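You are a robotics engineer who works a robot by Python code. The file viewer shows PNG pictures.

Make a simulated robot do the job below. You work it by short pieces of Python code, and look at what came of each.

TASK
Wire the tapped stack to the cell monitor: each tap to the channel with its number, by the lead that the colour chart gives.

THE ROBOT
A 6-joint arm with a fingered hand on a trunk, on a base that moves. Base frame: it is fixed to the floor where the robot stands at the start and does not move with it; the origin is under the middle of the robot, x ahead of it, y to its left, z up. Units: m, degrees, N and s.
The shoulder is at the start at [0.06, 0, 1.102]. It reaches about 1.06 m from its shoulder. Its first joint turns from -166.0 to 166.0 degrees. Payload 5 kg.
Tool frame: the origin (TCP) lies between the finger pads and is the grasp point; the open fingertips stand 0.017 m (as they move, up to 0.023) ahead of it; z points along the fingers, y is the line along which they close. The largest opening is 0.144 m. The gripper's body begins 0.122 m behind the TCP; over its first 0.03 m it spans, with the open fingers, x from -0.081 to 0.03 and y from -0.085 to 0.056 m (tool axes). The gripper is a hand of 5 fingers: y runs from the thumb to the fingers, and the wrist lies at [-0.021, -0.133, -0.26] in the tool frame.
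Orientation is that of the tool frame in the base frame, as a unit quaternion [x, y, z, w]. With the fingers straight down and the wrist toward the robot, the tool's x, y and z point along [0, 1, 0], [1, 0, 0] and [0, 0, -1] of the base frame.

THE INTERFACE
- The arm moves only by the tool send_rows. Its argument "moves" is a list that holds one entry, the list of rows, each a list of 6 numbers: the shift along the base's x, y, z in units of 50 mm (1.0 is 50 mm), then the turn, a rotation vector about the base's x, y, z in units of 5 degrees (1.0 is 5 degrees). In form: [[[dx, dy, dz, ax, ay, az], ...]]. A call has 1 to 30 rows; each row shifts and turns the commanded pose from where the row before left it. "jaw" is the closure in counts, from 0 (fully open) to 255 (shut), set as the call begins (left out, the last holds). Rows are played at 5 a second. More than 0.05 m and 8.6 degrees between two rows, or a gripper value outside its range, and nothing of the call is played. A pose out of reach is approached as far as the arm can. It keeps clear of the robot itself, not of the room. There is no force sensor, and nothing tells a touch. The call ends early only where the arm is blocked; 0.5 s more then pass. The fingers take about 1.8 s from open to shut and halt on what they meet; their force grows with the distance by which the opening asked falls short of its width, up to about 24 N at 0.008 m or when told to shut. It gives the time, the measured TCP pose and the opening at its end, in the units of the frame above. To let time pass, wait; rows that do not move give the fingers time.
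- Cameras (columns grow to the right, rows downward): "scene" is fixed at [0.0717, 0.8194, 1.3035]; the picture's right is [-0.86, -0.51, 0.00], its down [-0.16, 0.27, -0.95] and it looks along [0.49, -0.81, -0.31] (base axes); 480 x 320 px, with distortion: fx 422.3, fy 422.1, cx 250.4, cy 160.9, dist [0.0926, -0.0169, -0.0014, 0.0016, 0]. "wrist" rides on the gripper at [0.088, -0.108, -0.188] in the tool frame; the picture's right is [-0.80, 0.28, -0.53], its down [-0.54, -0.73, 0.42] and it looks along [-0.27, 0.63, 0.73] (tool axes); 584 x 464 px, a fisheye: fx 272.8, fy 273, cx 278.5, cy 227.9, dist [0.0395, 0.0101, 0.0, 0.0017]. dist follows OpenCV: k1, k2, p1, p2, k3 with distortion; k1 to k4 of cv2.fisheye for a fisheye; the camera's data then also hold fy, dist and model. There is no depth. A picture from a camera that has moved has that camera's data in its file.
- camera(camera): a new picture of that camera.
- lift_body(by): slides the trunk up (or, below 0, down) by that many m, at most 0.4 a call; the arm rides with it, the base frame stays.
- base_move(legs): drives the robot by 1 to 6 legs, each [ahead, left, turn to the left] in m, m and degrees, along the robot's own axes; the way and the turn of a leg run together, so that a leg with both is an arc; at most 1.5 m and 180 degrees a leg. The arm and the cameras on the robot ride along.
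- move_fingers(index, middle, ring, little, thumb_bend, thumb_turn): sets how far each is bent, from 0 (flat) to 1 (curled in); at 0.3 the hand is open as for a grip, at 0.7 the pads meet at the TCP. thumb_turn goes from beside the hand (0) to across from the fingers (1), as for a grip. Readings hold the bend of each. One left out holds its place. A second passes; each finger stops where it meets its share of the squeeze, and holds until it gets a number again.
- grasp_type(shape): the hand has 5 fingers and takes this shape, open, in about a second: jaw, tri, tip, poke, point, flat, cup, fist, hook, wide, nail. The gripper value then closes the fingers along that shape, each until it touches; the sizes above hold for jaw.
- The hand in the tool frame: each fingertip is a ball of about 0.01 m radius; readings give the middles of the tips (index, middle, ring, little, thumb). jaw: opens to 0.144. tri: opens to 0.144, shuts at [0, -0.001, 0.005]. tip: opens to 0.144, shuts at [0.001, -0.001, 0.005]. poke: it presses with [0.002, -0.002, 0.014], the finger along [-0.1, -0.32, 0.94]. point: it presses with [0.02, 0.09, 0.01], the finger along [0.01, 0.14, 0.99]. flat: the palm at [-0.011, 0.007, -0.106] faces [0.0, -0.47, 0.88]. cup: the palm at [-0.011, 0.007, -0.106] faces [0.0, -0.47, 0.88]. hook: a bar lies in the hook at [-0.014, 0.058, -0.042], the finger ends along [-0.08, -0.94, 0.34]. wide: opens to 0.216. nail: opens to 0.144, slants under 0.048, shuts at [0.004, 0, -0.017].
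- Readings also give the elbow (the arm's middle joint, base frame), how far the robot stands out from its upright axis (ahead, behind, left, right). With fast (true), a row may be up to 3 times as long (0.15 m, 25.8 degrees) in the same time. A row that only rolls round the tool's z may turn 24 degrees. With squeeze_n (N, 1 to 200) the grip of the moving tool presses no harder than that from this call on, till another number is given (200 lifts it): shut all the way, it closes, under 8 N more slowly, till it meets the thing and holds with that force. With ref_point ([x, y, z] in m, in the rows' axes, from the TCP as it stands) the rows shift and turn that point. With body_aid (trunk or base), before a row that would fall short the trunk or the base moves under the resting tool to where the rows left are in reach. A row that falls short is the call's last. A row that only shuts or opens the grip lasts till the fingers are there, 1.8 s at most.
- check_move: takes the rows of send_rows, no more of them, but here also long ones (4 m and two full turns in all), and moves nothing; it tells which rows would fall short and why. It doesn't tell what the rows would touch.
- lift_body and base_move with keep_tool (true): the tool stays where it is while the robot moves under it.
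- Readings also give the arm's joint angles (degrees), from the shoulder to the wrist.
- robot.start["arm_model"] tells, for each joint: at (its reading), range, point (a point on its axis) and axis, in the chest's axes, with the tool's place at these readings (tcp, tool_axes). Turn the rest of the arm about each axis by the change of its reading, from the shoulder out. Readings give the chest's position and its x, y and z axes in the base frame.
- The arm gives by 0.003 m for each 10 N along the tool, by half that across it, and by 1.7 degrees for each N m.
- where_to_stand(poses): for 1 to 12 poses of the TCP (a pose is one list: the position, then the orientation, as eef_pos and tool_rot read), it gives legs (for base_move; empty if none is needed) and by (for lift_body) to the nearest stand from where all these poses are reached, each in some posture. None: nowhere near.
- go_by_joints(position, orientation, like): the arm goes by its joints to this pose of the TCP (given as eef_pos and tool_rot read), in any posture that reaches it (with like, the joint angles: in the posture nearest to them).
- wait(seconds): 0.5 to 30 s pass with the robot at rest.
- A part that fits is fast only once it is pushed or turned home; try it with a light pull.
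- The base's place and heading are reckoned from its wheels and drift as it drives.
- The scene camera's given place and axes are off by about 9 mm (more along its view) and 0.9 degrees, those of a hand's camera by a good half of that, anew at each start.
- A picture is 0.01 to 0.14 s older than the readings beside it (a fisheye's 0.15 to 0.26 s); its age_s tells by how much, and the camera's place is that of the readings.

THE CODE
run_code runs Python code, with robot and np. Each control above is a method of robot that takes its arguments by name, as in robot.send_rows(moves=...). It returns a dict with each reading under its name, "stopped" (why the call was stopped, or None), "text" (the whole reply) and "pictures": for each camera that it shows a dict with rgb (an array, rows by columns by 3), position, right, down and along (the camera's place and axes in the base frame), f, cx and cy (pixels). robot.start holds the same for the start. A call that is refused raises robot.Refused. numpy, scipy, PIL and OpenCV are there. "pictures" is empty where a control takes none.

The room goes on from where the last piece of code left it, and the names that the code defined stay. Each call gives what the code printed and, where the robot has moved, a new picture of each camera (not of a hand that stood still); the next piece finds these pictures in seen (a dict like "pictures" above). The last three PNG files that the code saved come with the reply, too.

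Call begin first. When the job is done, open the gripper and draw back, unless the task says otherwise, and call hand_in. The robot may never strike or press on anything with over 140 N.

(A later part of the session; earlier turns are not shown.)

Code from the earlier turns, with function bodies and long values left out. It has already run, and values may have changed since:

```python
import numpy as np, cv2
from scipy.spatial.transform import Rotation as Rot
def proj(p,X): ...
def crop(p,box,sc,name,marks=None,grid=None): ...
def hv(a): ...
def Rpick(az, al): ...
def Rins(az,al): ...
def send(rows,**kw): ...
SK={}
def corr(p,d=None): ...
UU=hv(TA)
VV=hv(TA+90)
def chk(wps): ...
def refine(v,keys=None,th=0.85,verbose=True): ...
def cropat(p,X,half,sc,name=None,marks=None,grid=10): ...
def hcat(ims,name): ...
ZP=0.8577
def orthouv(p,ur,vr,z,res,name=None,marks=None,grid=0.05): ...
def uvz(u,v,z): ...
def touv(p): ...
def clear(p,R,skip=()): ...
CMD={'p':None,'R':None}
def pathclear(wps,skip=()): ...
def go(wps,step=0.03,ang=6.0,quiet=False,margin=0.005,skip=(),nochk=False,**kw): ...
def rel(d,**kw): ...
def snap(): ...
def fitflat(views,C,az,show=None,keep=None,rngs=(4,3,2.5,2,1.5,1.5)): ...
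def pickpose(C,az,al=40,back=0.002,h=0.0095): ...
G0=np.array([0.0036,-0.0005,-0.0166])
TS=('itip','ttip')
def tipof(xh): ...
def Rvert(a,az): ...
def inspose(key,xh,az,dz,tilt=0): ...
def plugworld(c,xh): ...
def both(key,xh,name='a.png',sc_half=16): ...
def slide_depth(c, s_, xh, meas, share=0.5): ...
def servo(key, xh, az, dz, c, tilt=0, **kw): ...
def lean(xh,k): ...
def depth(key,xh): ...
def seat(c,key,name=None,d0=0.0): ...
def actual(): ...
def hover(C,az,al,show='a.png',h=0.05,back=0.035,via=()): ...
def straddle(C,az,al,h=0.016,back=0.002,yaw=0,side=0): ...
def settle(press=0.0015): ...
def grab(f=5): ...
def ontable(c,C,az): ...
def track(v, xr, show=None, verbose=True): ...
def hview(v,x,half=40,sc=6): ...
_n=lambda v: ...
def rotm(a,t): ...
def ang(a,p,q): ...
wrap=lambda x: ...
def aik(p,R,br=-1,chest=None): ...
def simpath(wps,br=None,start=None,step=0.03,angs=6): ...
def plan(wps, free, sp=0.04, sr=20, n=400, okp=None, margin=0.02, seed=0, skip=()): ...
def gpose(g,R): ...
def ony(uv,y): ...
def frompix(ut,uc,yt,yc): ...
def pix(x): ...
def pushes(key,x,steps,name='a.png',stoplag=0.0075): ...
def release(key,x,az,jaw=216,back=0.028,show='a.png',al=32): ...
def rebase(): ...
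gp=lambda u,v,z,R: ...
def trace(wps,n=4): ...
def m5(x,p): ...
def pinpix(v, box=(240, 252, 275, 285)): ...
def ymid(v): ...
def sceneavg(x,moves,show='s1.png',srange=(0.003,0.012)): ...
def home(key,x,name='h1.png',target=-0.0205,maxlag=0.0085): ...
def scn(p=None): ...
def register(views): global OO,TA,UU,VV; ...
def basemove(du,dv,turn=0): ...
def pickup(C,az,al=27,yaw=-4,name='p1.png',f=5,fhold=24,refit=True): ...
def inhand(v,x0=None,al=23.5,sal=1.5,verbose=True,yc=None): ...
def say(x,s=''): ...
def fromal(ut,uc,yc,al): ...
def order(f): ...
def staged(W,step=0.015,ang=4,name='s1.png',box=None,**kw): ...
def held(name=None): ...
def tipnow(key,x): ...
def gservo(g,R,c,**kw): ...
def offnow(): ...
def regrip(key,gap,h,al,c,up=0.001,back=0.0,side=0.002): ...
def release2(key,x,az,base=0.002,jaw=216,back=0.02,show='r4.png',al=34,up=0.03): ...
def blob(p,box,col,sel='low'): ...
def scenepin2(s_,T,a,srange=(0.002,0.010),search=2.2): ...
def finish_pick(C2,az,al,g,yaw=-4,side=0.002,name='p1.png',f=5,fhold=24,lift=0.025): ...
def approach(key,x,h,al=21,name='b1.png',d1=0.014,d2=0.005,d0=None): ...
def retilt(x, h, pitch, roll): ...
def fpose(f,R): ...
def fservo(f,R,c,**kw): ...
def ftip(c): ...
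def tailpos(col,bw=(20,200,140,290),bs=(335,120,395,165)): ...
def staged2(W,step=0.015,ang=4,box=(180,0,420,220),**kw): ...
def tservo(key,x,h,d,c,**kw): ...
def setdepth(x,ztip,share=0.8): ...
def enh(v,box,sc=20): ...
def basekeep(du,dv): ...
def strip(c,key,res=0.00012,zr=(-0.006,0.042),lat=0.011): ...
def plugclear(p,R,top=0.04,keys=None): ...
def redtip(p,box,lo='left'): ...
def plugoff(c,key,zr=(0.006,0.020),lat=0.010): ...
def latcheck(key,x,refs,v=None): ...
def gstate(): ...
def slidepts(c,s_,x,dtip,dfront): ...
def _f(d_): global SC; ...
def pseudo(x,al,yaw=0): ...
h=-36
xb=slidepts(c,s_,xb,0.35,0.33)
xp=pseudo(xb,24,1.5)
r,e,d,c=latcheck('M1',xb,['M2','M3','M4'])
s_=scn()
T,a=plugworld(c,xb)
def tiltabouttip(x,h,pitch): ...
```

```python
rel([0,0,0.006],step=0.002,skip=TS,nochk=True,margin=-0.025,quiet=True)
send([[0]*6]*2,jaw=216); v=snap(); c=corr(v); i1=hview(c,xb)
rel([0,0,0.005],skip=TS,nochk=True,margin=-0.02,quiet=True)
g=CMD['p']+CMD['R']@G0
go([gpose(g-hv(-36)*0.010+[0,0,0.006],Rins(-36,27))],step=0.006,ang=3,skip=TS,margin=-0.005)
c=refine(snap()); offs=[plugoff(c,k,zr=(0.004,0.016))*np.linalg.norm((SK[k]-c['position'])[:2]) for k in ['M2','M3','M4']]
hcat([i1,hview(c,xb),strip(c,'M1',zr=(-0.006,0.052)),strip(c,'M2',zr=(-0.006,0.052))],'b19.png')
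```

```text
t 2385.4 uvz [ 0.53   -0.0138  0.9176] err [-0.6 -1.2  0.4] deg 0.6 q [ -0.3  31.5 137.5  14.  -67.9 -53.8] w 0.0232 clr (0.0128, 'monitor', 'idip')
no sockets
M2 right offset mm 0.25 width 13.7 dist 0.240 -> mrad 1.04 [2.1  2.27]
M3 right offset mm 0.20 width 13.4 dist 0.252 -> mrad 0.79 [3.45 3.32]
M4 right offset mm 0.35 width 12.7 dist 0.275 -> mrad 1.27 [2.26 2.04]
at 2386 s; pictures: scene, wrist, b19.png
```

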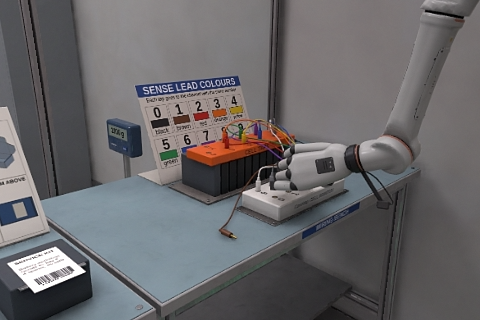

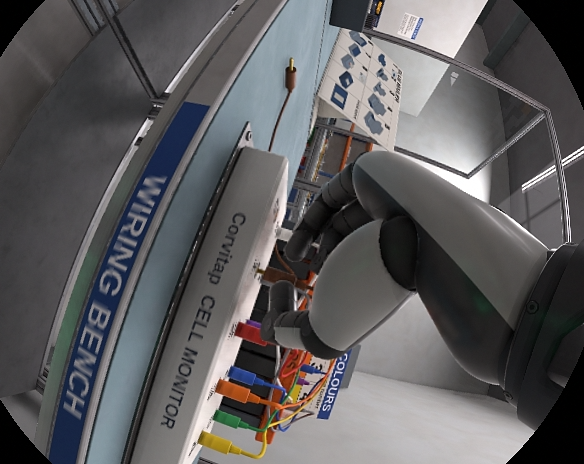

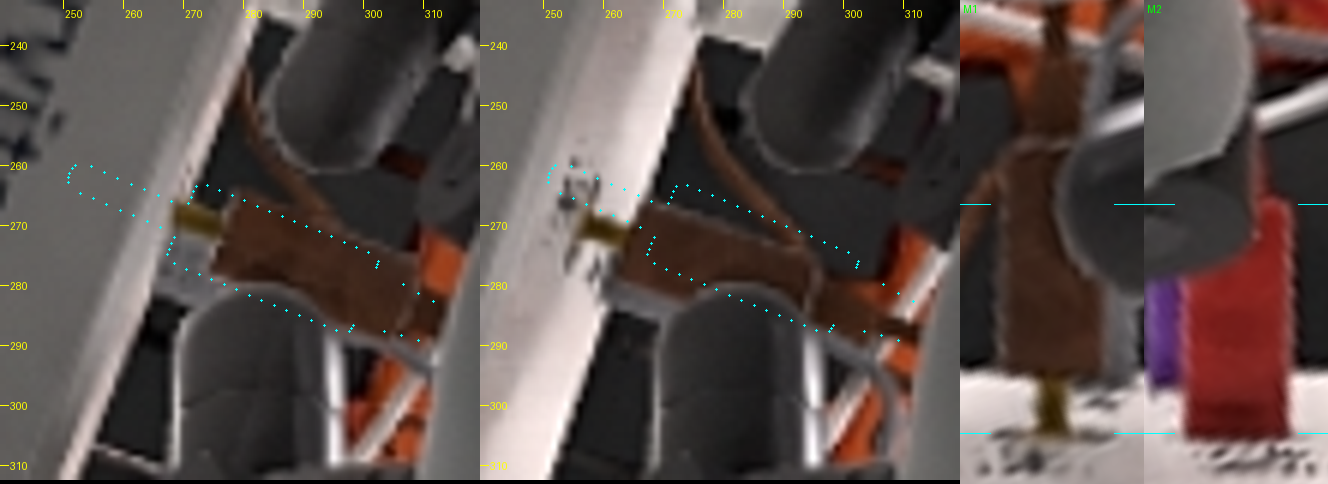

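```python
xb2,o0,o1,ims=regrip('M1',0.007,-36,22,corr(snap()),up=0.002,back=-0.001,side=0.001)
hcat(ims,'b20.png')
z=pushes('M1',xb2,[0.004,0.003,0.003,0.003,0.002],'b21.png',stoplag=0.0075)
```

```text
no sockets
plug C [  5.7  -1.2 -17. ] alpha 22.2 yaw 0.0 tip [34.4 -1.2 -5.3] r -18.1 px [[251.3, 256.4], [286.5, 269.3]] 
closed 0.0082 [0.0035, 0.0138, -0.0159] [0.0031, -0.0168, -0.0184]
offset free [-0.5 -0.1  0.5] gripped [-0.3 -0.1  0.4] 0.0076
cmd [  0.5   0.9 -14.6] read [ -0.3  -0.1 -10.3] cam [  0.5  -0.5 -11.6] 0.0076
cmd [  0.5   0.9 -17.6] read [  0.2  -0.2 -10.9] cam [  1.5   1.3 -10.9] 0.0077
cmd [  0.5   0.9 -20.6] read [  0.5   0.1 -13.2] cam [ -0.6  -0.3 -12.7] 0.0075
at 2397 s; pictures: scene, wrist, b20.png, b21.png
```

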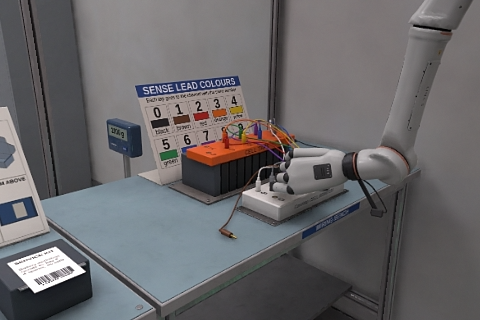

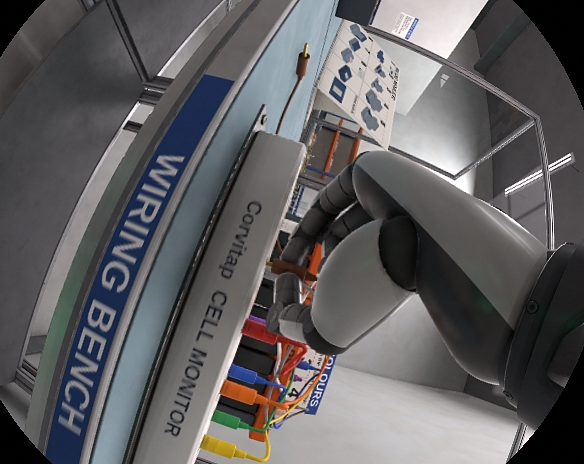

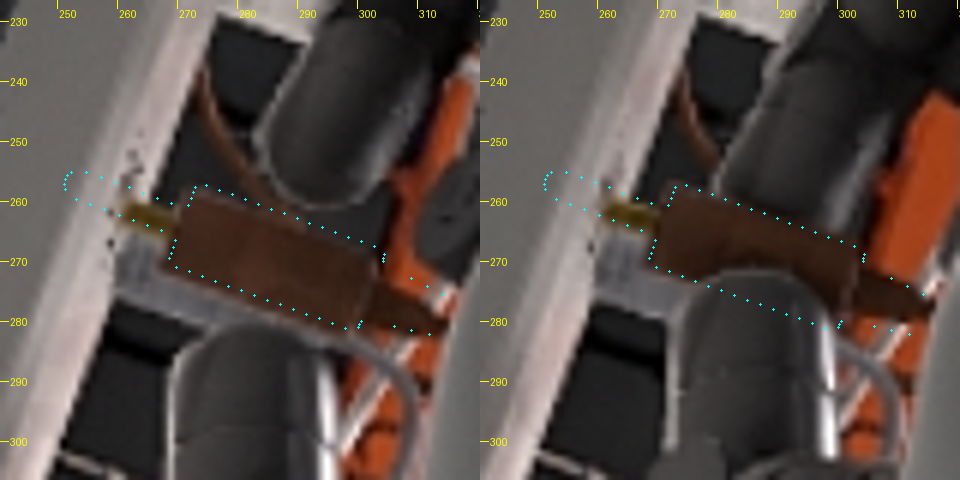

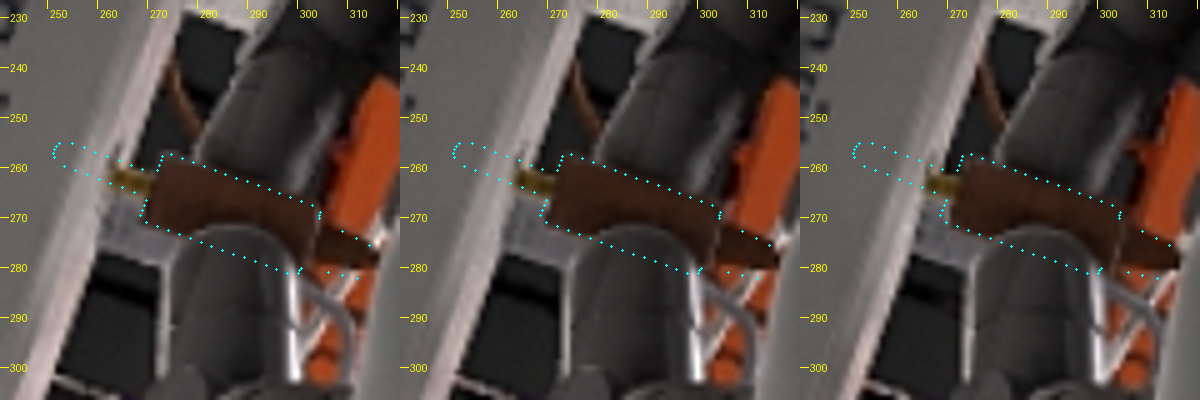

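```python
ims=[]; x2=xb2.copy()
for (pi,ro) in [(2.5,0),(-2.5,0)]:
    x2=retilt(x2,-36,pi,ro); c,z,zc=depth('M1',xb2); ims.append(hview(c,xb2,half=36,sc=7))
hcat(ims,'b22.png')
```

```text
plug C [  5.7  -1.2 -17. ] alpha 24.7 yaw 0.0 tip [33.8 -1.2 -4.1] r -16.7 px [[251.2, 257.3], [286.5, 269.3]] 
cmd [ -0.8   1.4 -20.5] read [ -0.6  -0.1 -14. ] cam [ -0.4   0.9 -13.4] 0.0074
plug C [  5.7  -1.2 -17. ] alpha 22.2 yaw 0.0 tip [34.4 -1.2 -5.3] r -18.1 px [[251.3, 256.4], [286.5, 269.3]] 
cmd [  0.5   0.9 -20.6] read [ -0.4  -0.1 -14.8] cam [  0.7  -0.2 -14.5] 0.0074
at 2400 s; pictures: scene, wrist, b22.png
```

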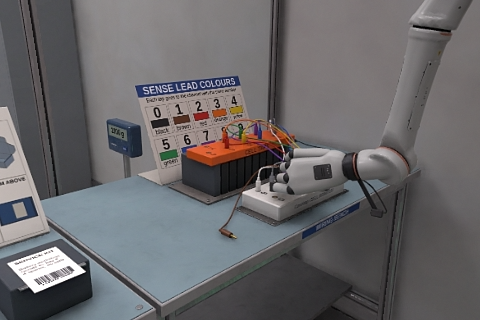

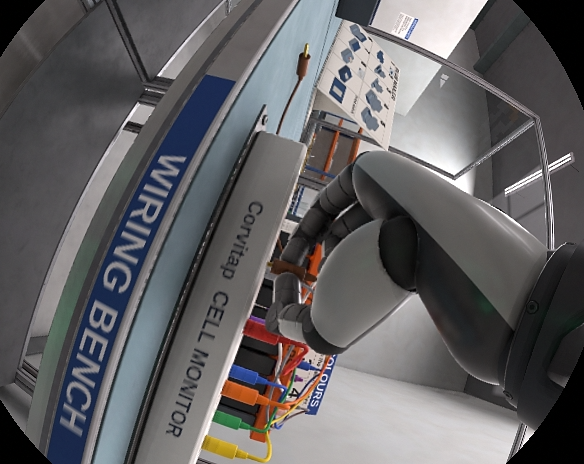

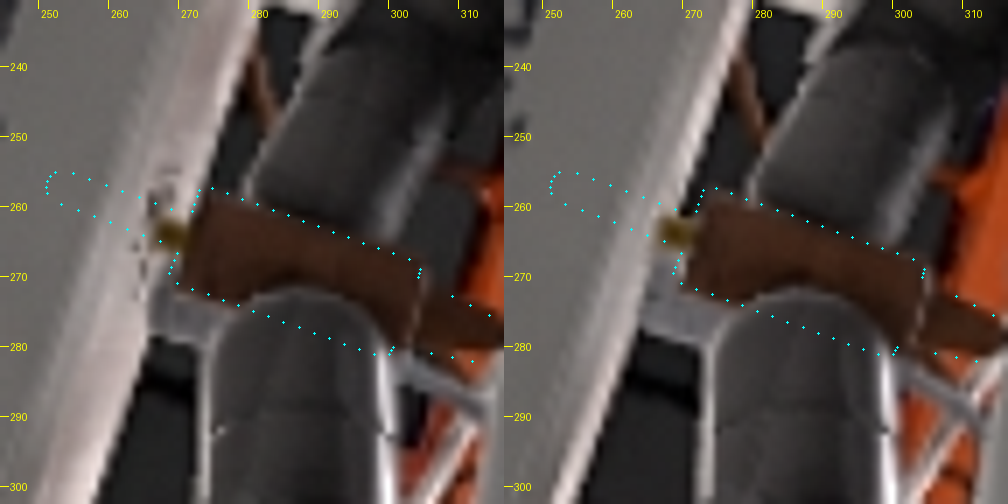

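```python
z=pushes('M1',xb2,[0.003],'b23.png',stoplag=0.011)
ims=[]; x2=xb2.copy()
for (pi,ro) in [(2.5,0),(-2.5,0)]:
    x2=retilt(x2,-36,pi,ro); c,z,zc=depth('M1',xb2); ims.append(hview(c,xb2,half=36,sc=7))
hcat(ims,'b24.png')
```

```text
cmd [  0.5   0.9 -23.6] read [ -0.1   0.8 -18.4] cam [  0.5   0.4 -17.7] 0.0071
plug C [  5.7  -1.2 -17. ] alpha 24.7 yaw 0.0 tip [33.8 -1.2 -4.1] r -16.7 px [[251.2, 257.3], [286.5, 269.3]] 
cmd [ -0.8   1.4 -23.5] read [ -1.5   0.6 -18.4] cam [ -0.8  -0.6 -17.4] 0.0073
plug C [  5.7  -1.2 -17. ] alpha 22.2 yaw 0.0 tip [34.4 -1.2 -5.3] r -18.1 px [[251.3, 256.4], [286.5, 269.3]] 
cmd [  0.5   0.9 -23.6] read [  0.1  -0.4 -18. ] cam [  1.1   0.7 -17.6] 0.0073
at 2404 s; pictures: scene, wrist, b23.png, b24.png
```

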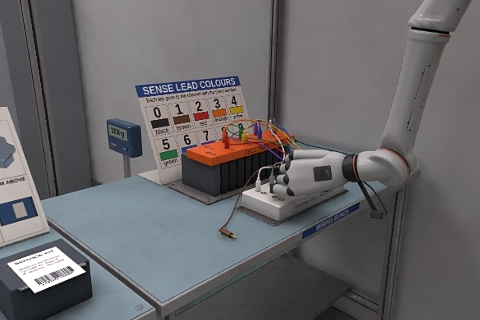

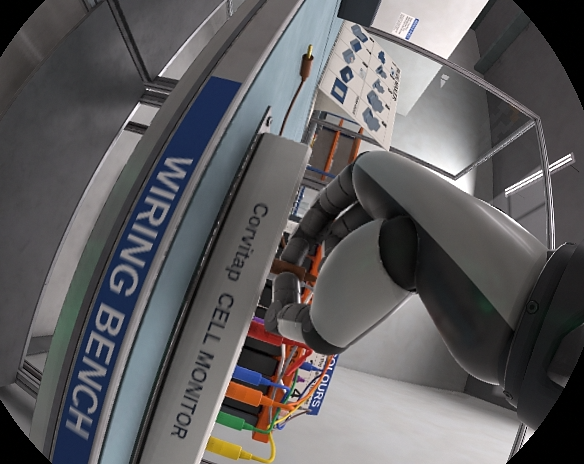

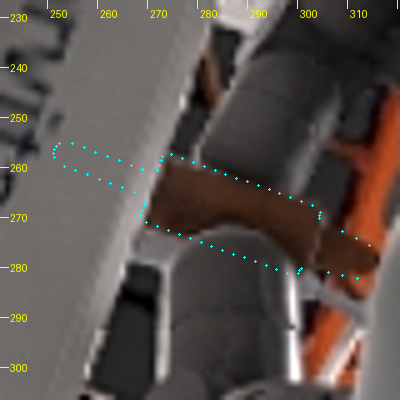

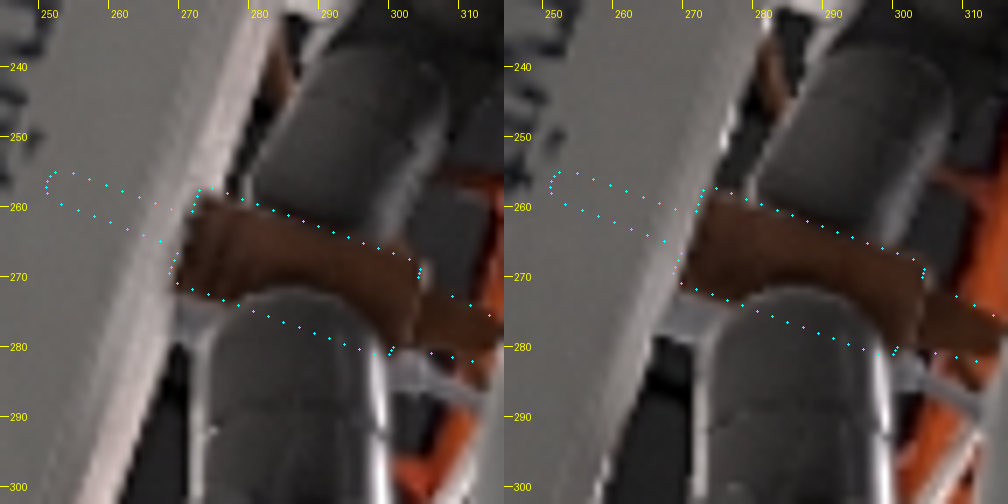

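```python
c=release2('M1',xb2,-36,base=0.0005,show='b25.png',al=34,back=0.028,up=0.03)
st=[strip(c,k) for k in ['M1','M2','M3','M4']]
g=CMD['p']+CMD['R']@G0
W=[gpose(g-UU*0.004+[0,0,0.04],Rins(-28,40)),gpose(uvz(0.51,0.03,1.08),Rins(-12,50)),gpose(uvz(0.55,0.14,1.10),Rpick(167,-10))]
print(chk(W),pathclear(W,skip=TS))
go(W,step=0.02,ang=5,skip=TS)
basekeep(0.09,0)
v1=snap(); c=refine(v1); hcat(st+[orthouv(c,(0.42,0.72),(-0.1,0.36),ZP,0.0006,None,grid=0.05)],'b26.png')
```

```text
cmd [  0.5   0.9 -23.6] read [  0.1  -0.4 -18. ] cam [  1.1   0.7 -17.6] 0.0073
t 2410.7 uvz [ 0.5131 -0.0065  0.951 ] err [-0.1 -0.7  1.1] deg 0.2 q [ -0.4  20.5 139.9   5.8 -51.5 -51.7] w 0.0217 clr (0.0314, 'monitor', 'idip')
refine 1 rms 0.00 [ 0.3 -0.2  0. ] [0.05 0.06 0.01]
M1 gap mm -0.3 res 0.20
every row is in reach (0.0725, 'monitor', 'idip')
t 2414.5 uvz [0.5555 0.1382 1.086 ] err [-1.4 -2.   1.7] deg 0.3 q [   0.    28.4   83.3 -120.4  -67.    97.9] w 0.0217 clr (0.0725, 'monitor', 'idip')
[-0.0514, -0.1307, -0.7] None base uv [-0.0203 -0.1391  0.    ]
refine 3 rms 0.03 [0.2 0.7 1.2] [ 0.01  0.04 -0.05]
at 2418 s; pictures: scene, wrist, b25.png, b26.png
```

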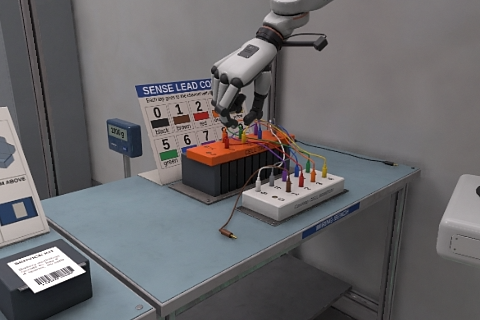

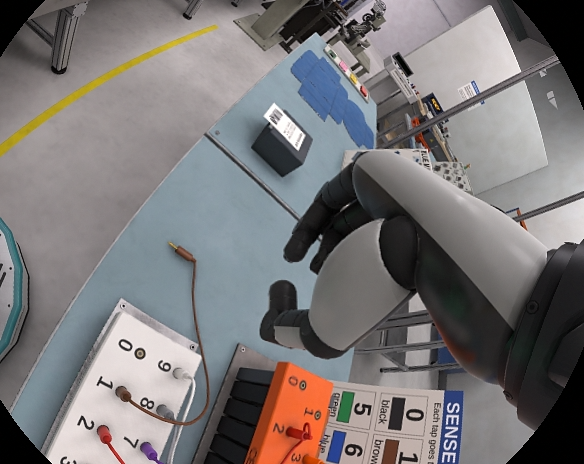

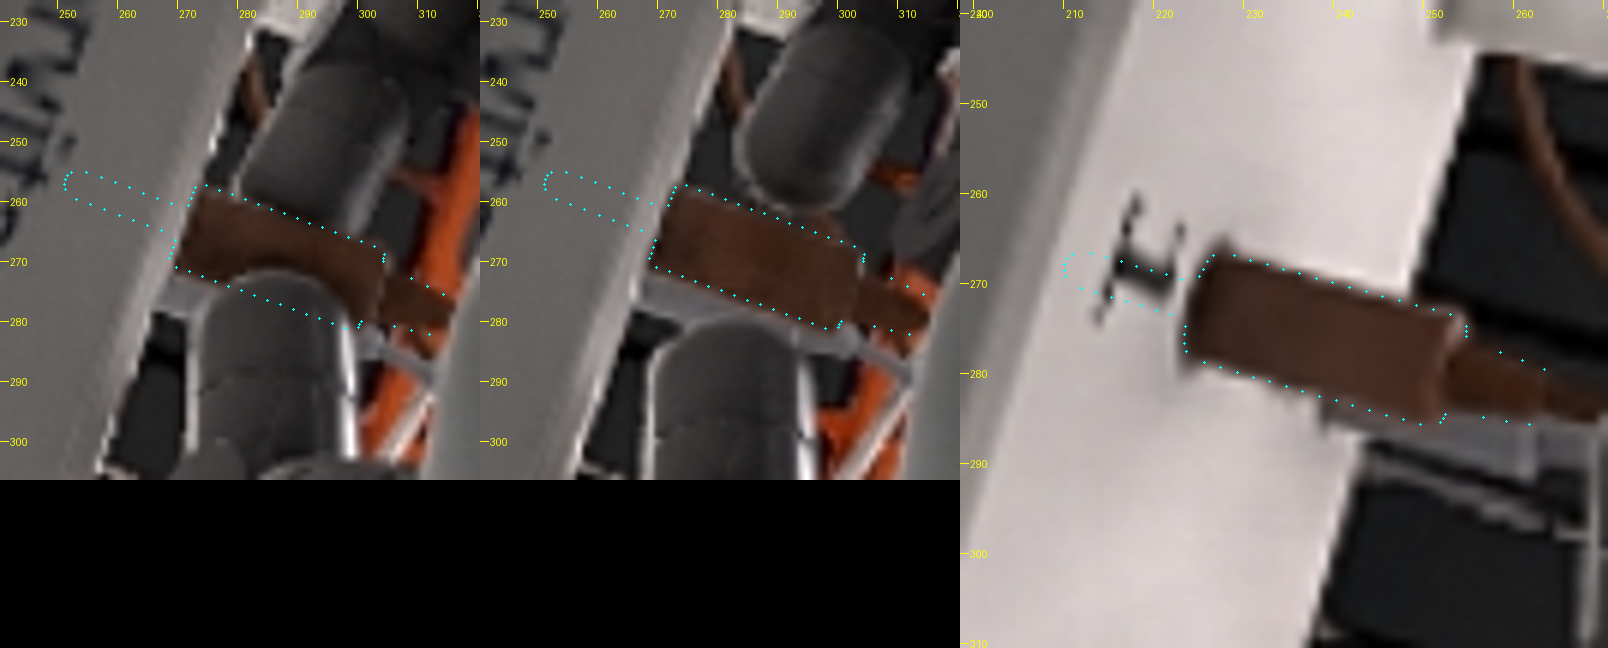

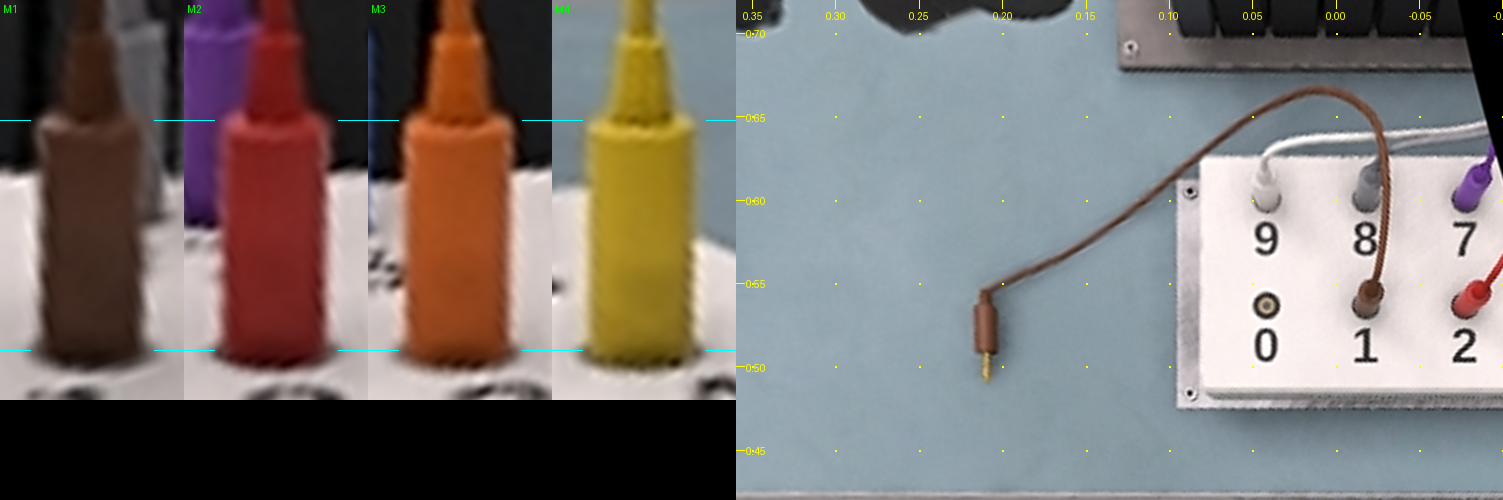

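```python
Cb,azb=fitflat([c],uvz(0.523,0.21,ZP),167,None)[:2]
p,R=pickpose(Cb,azb-3,26); p2,R2=pickpose(Cb,azb,26,h=0.05,back=0.03); print(aik(p,R),clear(p,R,TS)[1:3],clear(p2,R2)[:2],plugclear(p,R,0.08))
Cb,azb,_=hover(Cb,azb,26,'b27.png',back=0.03,via=[gpose(uvz(0.55,0.21,1.0),Rpick(167,15))])
xb=pickup(Cb,azb,26,yaw=-3,name='b28.png')
```

```text
flat fit uv [0.5222 0.2103 0.8577] az 167.7 med res 0.11
[  -5.2511   57.0188   77.0237 -109.2387  -77.5587  111.6957] [(0.0404, 'cover', 'flange'), (0.052, 'mflange', 'tip_j')] [(0.0392, 'table', 'itip'), (0.0421, 'cover', 'flange')] [(0.0483, 'M9', 17), (0.0816, 'M8', 18)]
t 2420.2 uvz [0.5492 0.2113 0.8957] err [-0.9  0.2 -1.5] deg 0.1 q [  -4.9   57.6   67.6 -109.6  -87.5  120.5] w 0.0217 clr (0.0506, 'cover', 'palm2')
no sockets
flat fit uv [0.5221 0.2103 0.8577] az 167.5 med res 0.13
straddle: G-plug along,side,height mm [-2.1  2.3 17.4]
flat fit uv [0.5224 0.2104 0.8577] az 167.8 med res 0.22
G height 17.4 -> 9.4
closed 0.0077 [0.0056, 0.0122, -0.0159] [0.0034, -0.0166, -0.0187]
t 2430.0 uvz [0.519  0.2125 0.8671] err [-0.4  0.4 -1.4] deg 0.3 q [  -5.5   54.3   78.4 -109.3  -78.   113.1] w 0.0042 clr (0.0167, 'table', 'rpip')
plug C [  3.5  -4.1 -13.3] alpha 23.2 yaw 4.0 tip [31.9 -2.  -1.1] r -13.2 px [[251.2, 260.4], [285.1, 274.9]] res 0.21 w 0.0042
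at 2431 s; pictures: scene, wrist, b27.png, b28.png
```

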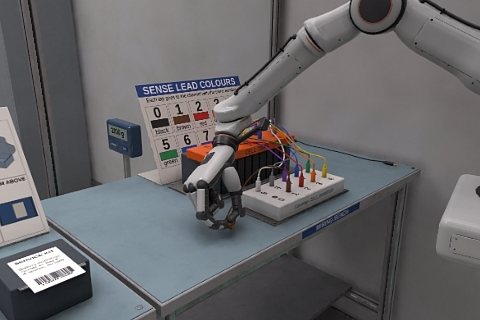

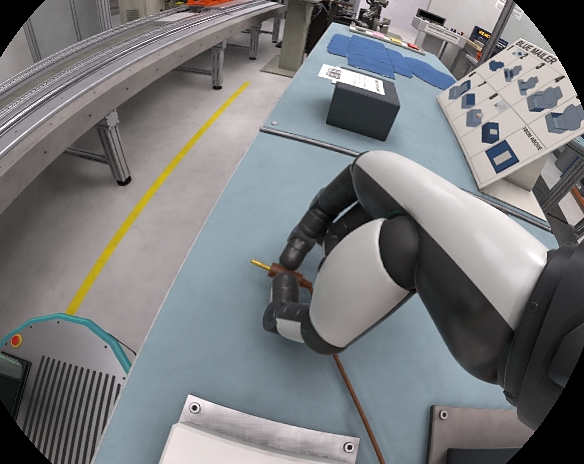

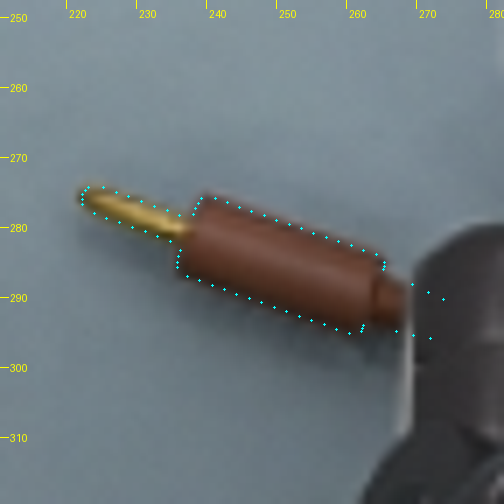

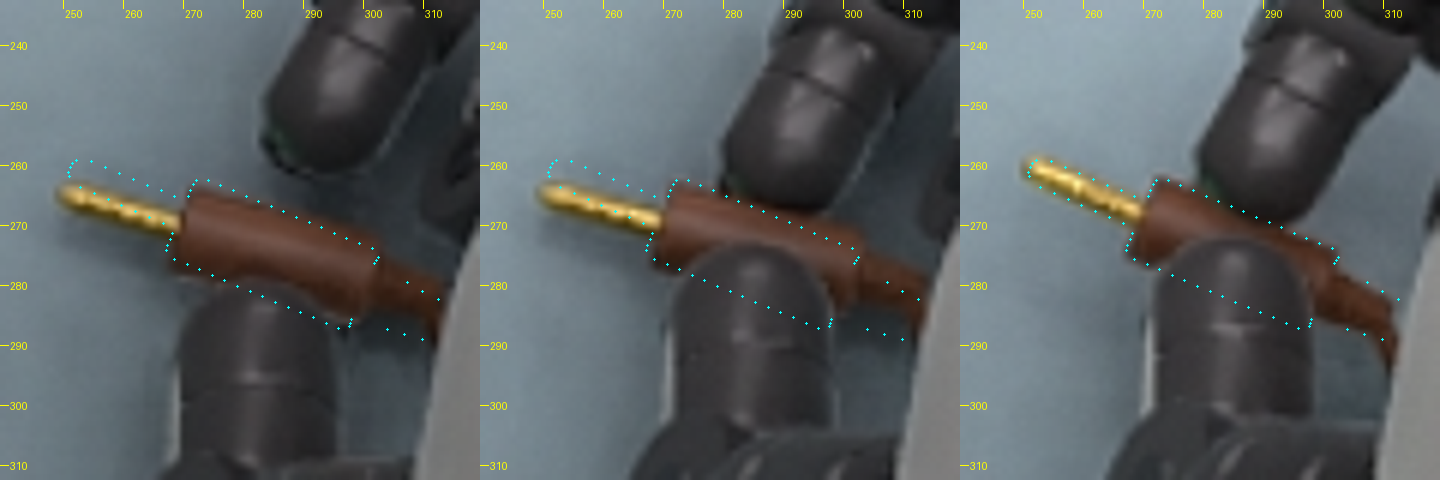

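```python
WB=[gpose(uvz(0.54,0.20,1.0),Rpick(167,10)),gpose(uvz(0.58,0.14,1.14),Rins(-10,60)),gpose(uvz(0.62,0.0,1.20),Rins(-12,30)),gpose(uvz(0.655,-0.16,1.15),Rins(-45,23)),gpose(uvz(0.665,-0.21,1.09),Rins(-88,21))]
WB2=[gpose(uvz(0.675,-0.08,1.08),Rins(-90,21)),gpose(uvz(0.715,0.025,1.072),Rins(-92,21)),gpose(uvz(0.765,0.058,1.055),Rins(-92,21))]
trace(WB+WB2,2); print(chk(WB),pathclear(WB+WB2,skip=TS)); print(aik(*inspose('T1',xb,-92,-0.02)),clear(*inspose('T1',xb,-92,-0.017))[:4])
```

```text
[0.53 0.21 0.94] [  -6.   44.   85. -112.  -75.  110.]
[0.54 0.2  1.  ] [  -6.   35.   89. -115.  -71.  107.]
[0.56 0.17 1.07] [  -5.   20.  101. -118.  -57.   90.]
[0.58 0.14 1.14] [  -3.    7.  110. -115.  -45.   68.]
[0.6  0.07 1.17] [  5.  -1. 119. -99. -41.  39.]
[0.62 0.   1.2 ] [ 15.  -4. 126. -78. -46.  10.]
[ 0.64 -0.08  1.18] [ 17.  -4. 132. -57. -35. -14.]
[ 0.66 -0.16  1.15] [ 18.  -0. 134. -20. -32. -46.]
[ 0.66 -0.18  1.12] [  8.   7. 131.  44. -40. -89.]
[ 0.66 -0.21  1.09] [  1.  19. 121.  82. -59. -99.]
[ 0.67 -0.14  1.09] [  -7.   23.  116.   93.  -65. -101.]
[ 0.68 -0.08  1.08] [ -14.   28.  109.  103.  -71. -102.]
[ 0.69 -0.03  1.08] [ -18.   34.   99.  110.  -75. -105.]
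[0.72 0.03 1.07] [ -21.   41.   88.  116.  -79. -108.]
[0.74 0.04 1.06] [ -21.   46.   81.  117.  -80. -111.]
[0.76 0.06 1.06] [ -21.   51.   72.  118.  -80. -114.]
every row is in reach (0.0488, 'table', 'tip_j')
[ -19.4165   57.1375   68.6205  117.8185  -74.0925 -117.4832] [(0.0027, 'cover', 'itip'), (0.0204, 'stack', 'idip'), (0.0608, 'chart1', 'ipip'), (0.0639, 'chart2', 'ipip')]
at 2431 s; pictures: scene, wrist
```

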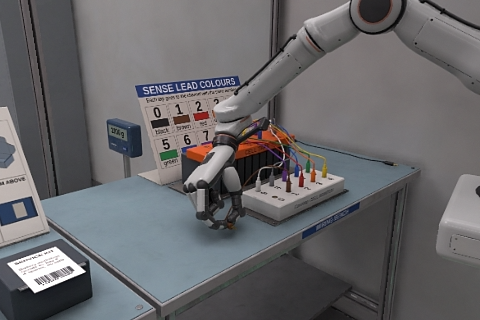

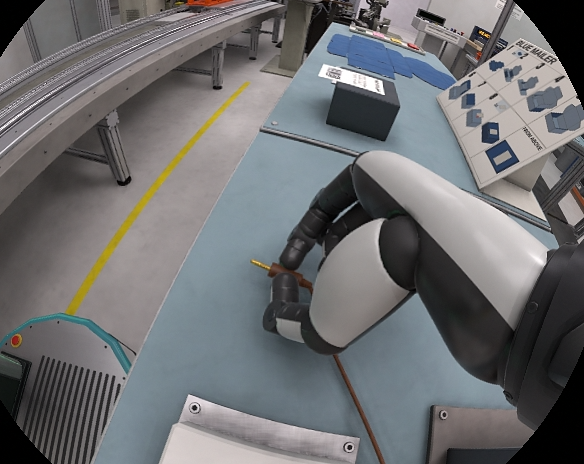

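```python
ims=staged2(WB,box=(180,20,380,250)); hcat(ims,'b29.png')
v=snap(); xb=inhand(v,xb,al=21); hview(v,xb).save('b30.png')
```

```text
w 0.0045 w 0.0045 w 0.0045 w 0.0034 w 0.001 plug C [ 2.4 -2.  -8. ] alpha 21.0 yaw 2.7 tip [31.3 -0.5  3.1] r -9.2 px [[250.1, 260.9], [283.4, 275.1]] res 0.18 w 0.0011
at 2445 s; pictures: scene, wrist, b29.png, b30.png
```

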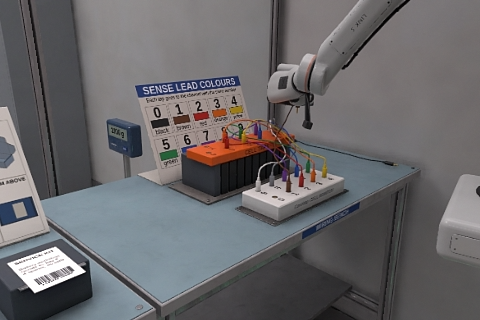

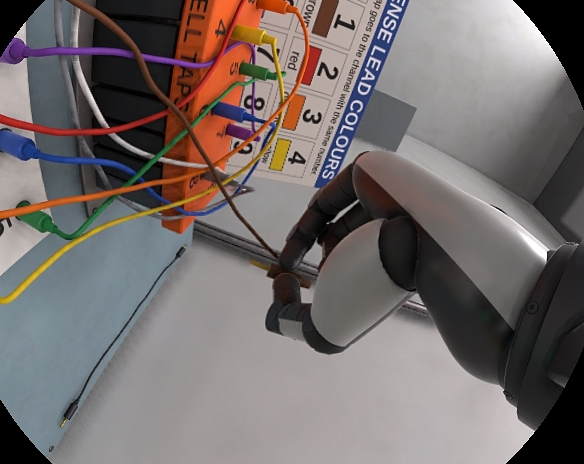

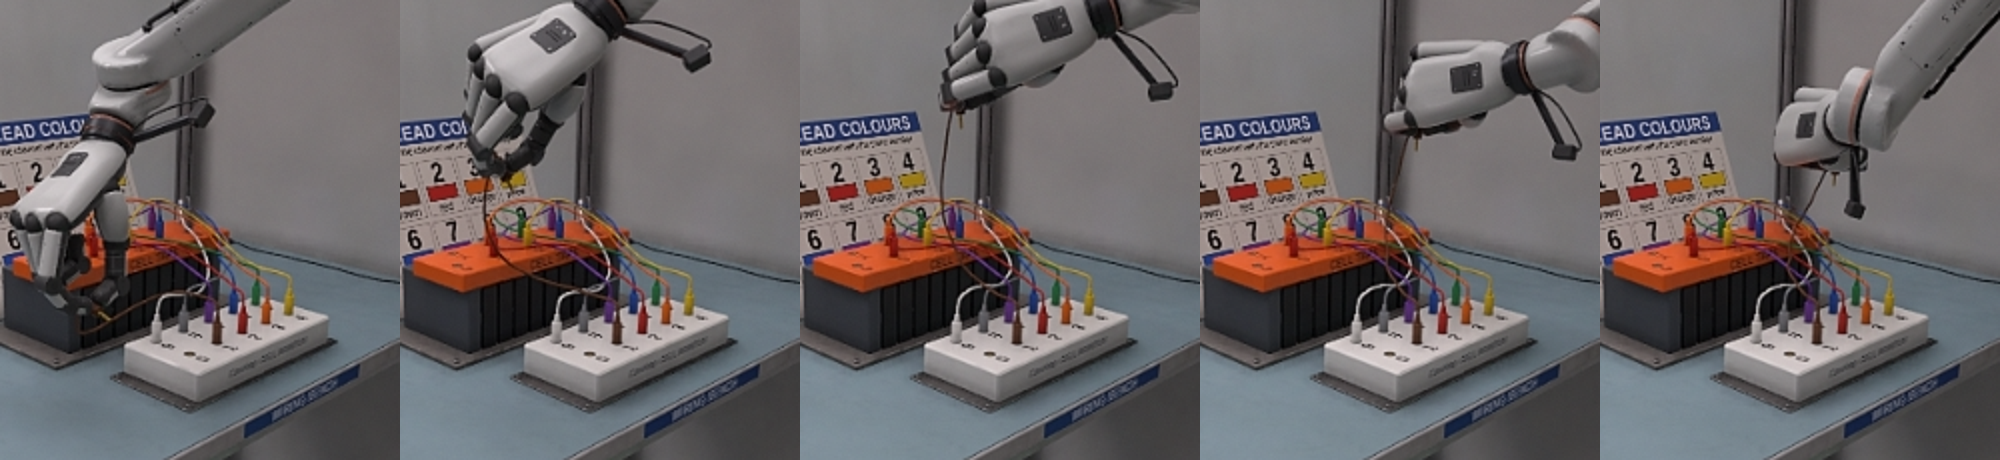

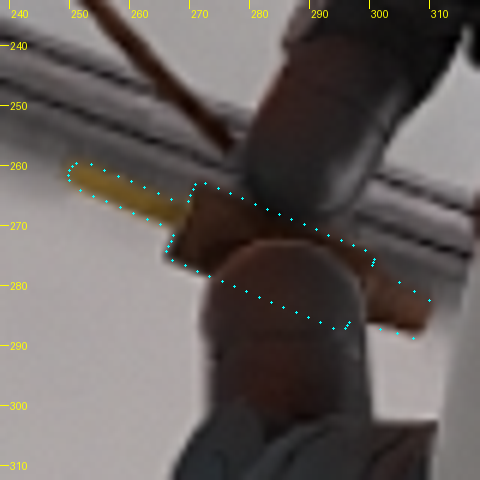

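```python
ims=staged2(WB2,box=(160,40,380,230)); hcat(ims,'b31.png')
v=snap(); xb=inhand(v,xb,al=21); hcat([hview(v,xb),crop(v,(170,190,330,400),3,None)],'b32.png')
```

```text
w 0.0011 w 0.0011 w 0.0007 plug C [ 2.7 -2.6 -8.6] alpha 21.0 yaw 1.9 tip [31.6 -1.6  2.5] r -9.8 px [[249.7, 261.5], [283.3, 275.4]] res 0.26 w 0.0007
at 2451 s; pictures: scene, wrist, b31.png, b32.png
```

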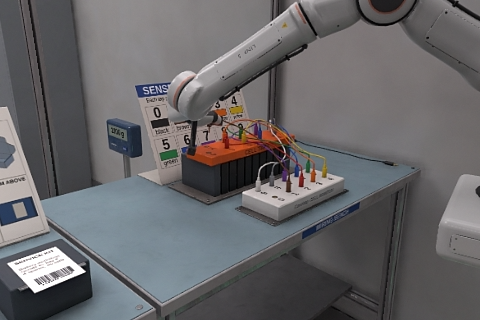

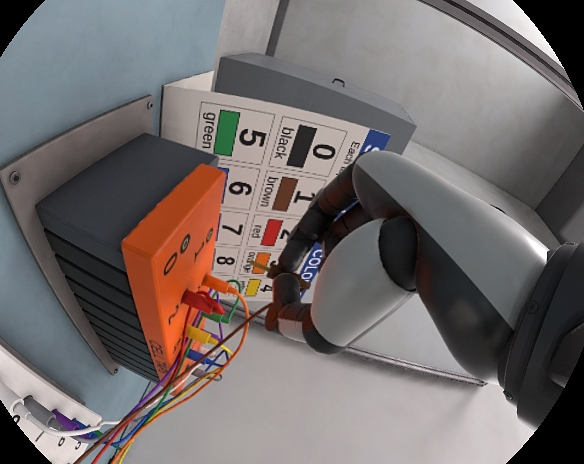

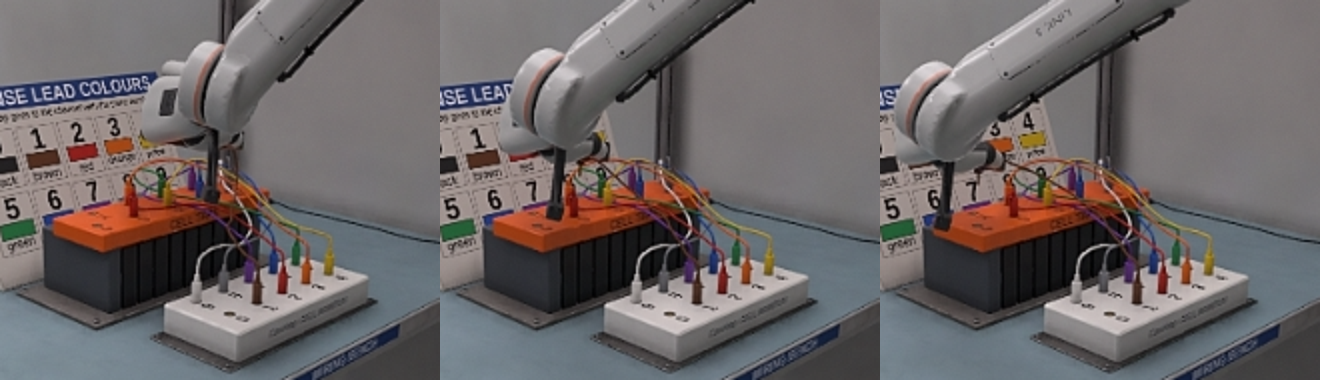

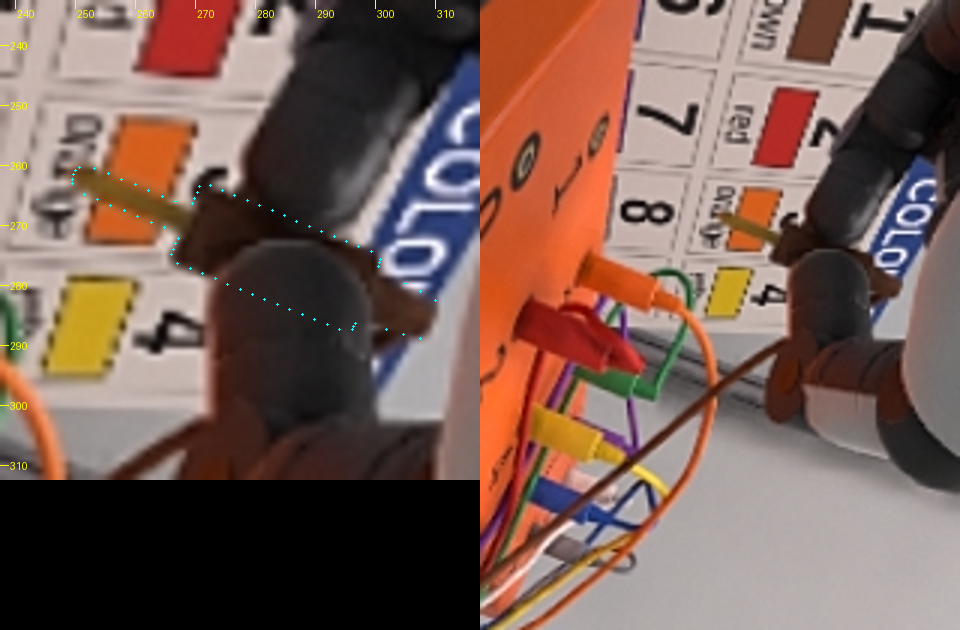

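```python
import inspect
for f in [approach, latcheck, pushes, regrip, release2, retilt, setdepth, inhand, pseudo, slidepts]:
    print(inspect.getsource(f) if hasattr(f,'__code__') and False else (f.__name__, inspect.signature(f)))
print(xb)
print(gstate())
```

```text
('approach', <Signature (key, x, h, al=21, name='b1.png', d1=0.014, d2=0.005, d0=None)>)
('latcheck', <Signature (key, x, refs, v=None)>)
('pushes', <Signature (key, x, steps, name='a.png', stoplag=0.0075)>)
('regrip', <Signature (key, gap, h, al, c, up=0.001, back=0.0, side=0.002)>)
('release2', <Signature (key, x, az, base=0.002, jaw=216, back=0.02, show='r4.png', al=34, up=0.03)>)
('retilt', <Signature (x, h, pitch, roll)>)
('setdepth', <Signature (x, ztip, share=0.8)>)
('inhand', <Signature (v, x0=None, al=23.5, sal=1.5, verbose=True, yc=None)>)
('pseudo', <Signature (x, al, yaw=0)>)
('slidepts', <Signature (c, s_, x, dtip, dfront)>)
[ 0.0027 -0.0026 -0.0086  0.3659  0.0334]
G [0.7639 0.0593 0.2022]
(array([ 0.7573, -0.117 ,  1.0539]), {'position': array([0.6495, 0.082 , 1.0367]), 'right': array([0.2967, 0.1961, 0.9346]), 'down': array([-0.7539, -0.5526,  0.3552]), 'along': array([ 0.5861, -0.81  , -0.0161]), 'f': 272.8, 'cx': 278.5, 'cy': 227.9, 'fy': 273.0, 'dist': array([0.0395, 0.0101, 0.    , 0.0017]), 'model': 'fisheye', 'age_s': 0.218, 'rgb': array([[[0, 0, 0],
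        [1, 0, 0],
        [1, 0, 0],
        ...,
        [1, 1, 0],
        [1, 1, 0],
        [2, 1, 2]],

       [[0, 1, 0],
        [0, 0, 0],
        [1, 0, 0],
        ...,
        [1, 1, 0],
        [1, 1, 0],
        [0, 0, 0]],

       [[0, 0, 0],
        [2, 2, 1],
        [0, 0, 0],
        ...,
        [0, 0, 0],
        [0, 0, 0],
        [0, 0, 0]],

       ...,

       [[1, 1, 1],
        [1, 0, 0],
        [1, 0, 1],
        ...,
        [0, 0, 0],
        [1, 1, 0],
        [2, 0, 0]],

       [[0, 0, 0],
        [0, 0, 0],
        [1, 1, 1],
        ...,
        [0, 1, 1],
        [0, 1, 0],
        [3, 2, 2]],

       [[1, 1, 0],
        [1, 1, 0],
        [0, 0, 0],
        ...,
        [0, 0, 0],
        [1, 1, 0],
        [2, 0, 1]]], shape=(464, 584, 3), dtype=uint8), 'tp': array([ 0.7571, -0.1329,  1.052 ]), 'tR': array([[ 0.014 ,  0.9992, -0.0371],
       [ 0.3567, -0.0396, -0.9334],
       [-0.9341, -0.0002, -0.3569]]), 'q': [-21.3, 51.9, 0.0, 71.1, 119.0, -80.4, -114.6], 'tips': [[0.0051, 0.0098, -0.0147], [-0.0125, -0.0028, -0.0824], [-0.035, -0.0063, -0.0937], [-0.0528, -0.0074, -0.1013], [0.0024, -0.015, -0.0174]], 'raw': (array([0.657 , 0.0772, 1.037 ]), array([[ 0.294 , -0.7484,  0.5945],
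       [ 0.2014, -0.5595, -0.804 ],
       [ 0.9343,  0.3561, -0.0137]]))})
at 2452 s; pictures: scene, wrist
```

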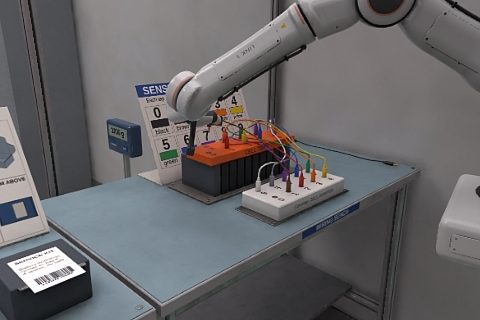

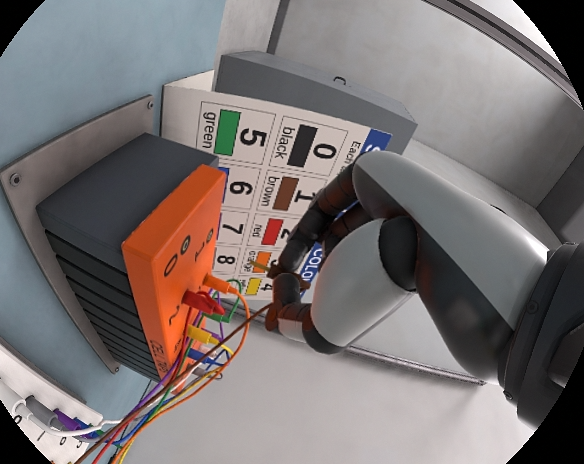

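```python
xb=setdepth(xb,0.001)
xb,c,s_,meas=approach('T1',xb,-92,al=21,d0=0.03)
r,e,d,c=latcheck('T1',xb,['T3','T2','T4'])
```

```text
plug C [ 3.  -3.3 -9.8] alpha 20.4 yaw 1.6 tip [32.  -2.5  1. ] r -11.3 px [[249.7, 261.5], [283.5, 275.5]] 
t 2456.6 uvz [0.7801 0.0431 1.0126] err [-0.6 -0.1 -2.1] deg 0.1 q [ -20.9   57.    68.2  116.7  -80.  -110.7] w 0.001 clr (0.03, 'cover', 'tip_j')
plug C [ 2.3 -2.4 -7.9] alpha 20.9 yaw -0.5 tip [31.2 -2.6  3.1] r -9.0 px [[249.4, 263.0], [283.4, 275.7]] res 0.22 w 0.001
no sockets
tip-socket uvz mm [ 0.42 -0.13  4.  ] tilt uv deg [0.9 0.3] w 0.001
camera uvz [0.627 0.229 0.995]
scene pin offset px -0.90 (contrast 8.3)
T3 right offset mm 0.35 width 12.5 dist 0.289 -> mrad 1.21 [2.09 2.15]
T2 right offset mm -0.85 width 14.1 dist 0.236 -> mrad -3.60 [1.75 3.19]
T4 right offset mm -0.10 width 12.8 dist 0.298 -> mrad -0.34 [3.   1.93]
tip right of true socket mm -0.09, height 4.0
at 2458 s; pictures: scene, wrist, b1.png
```

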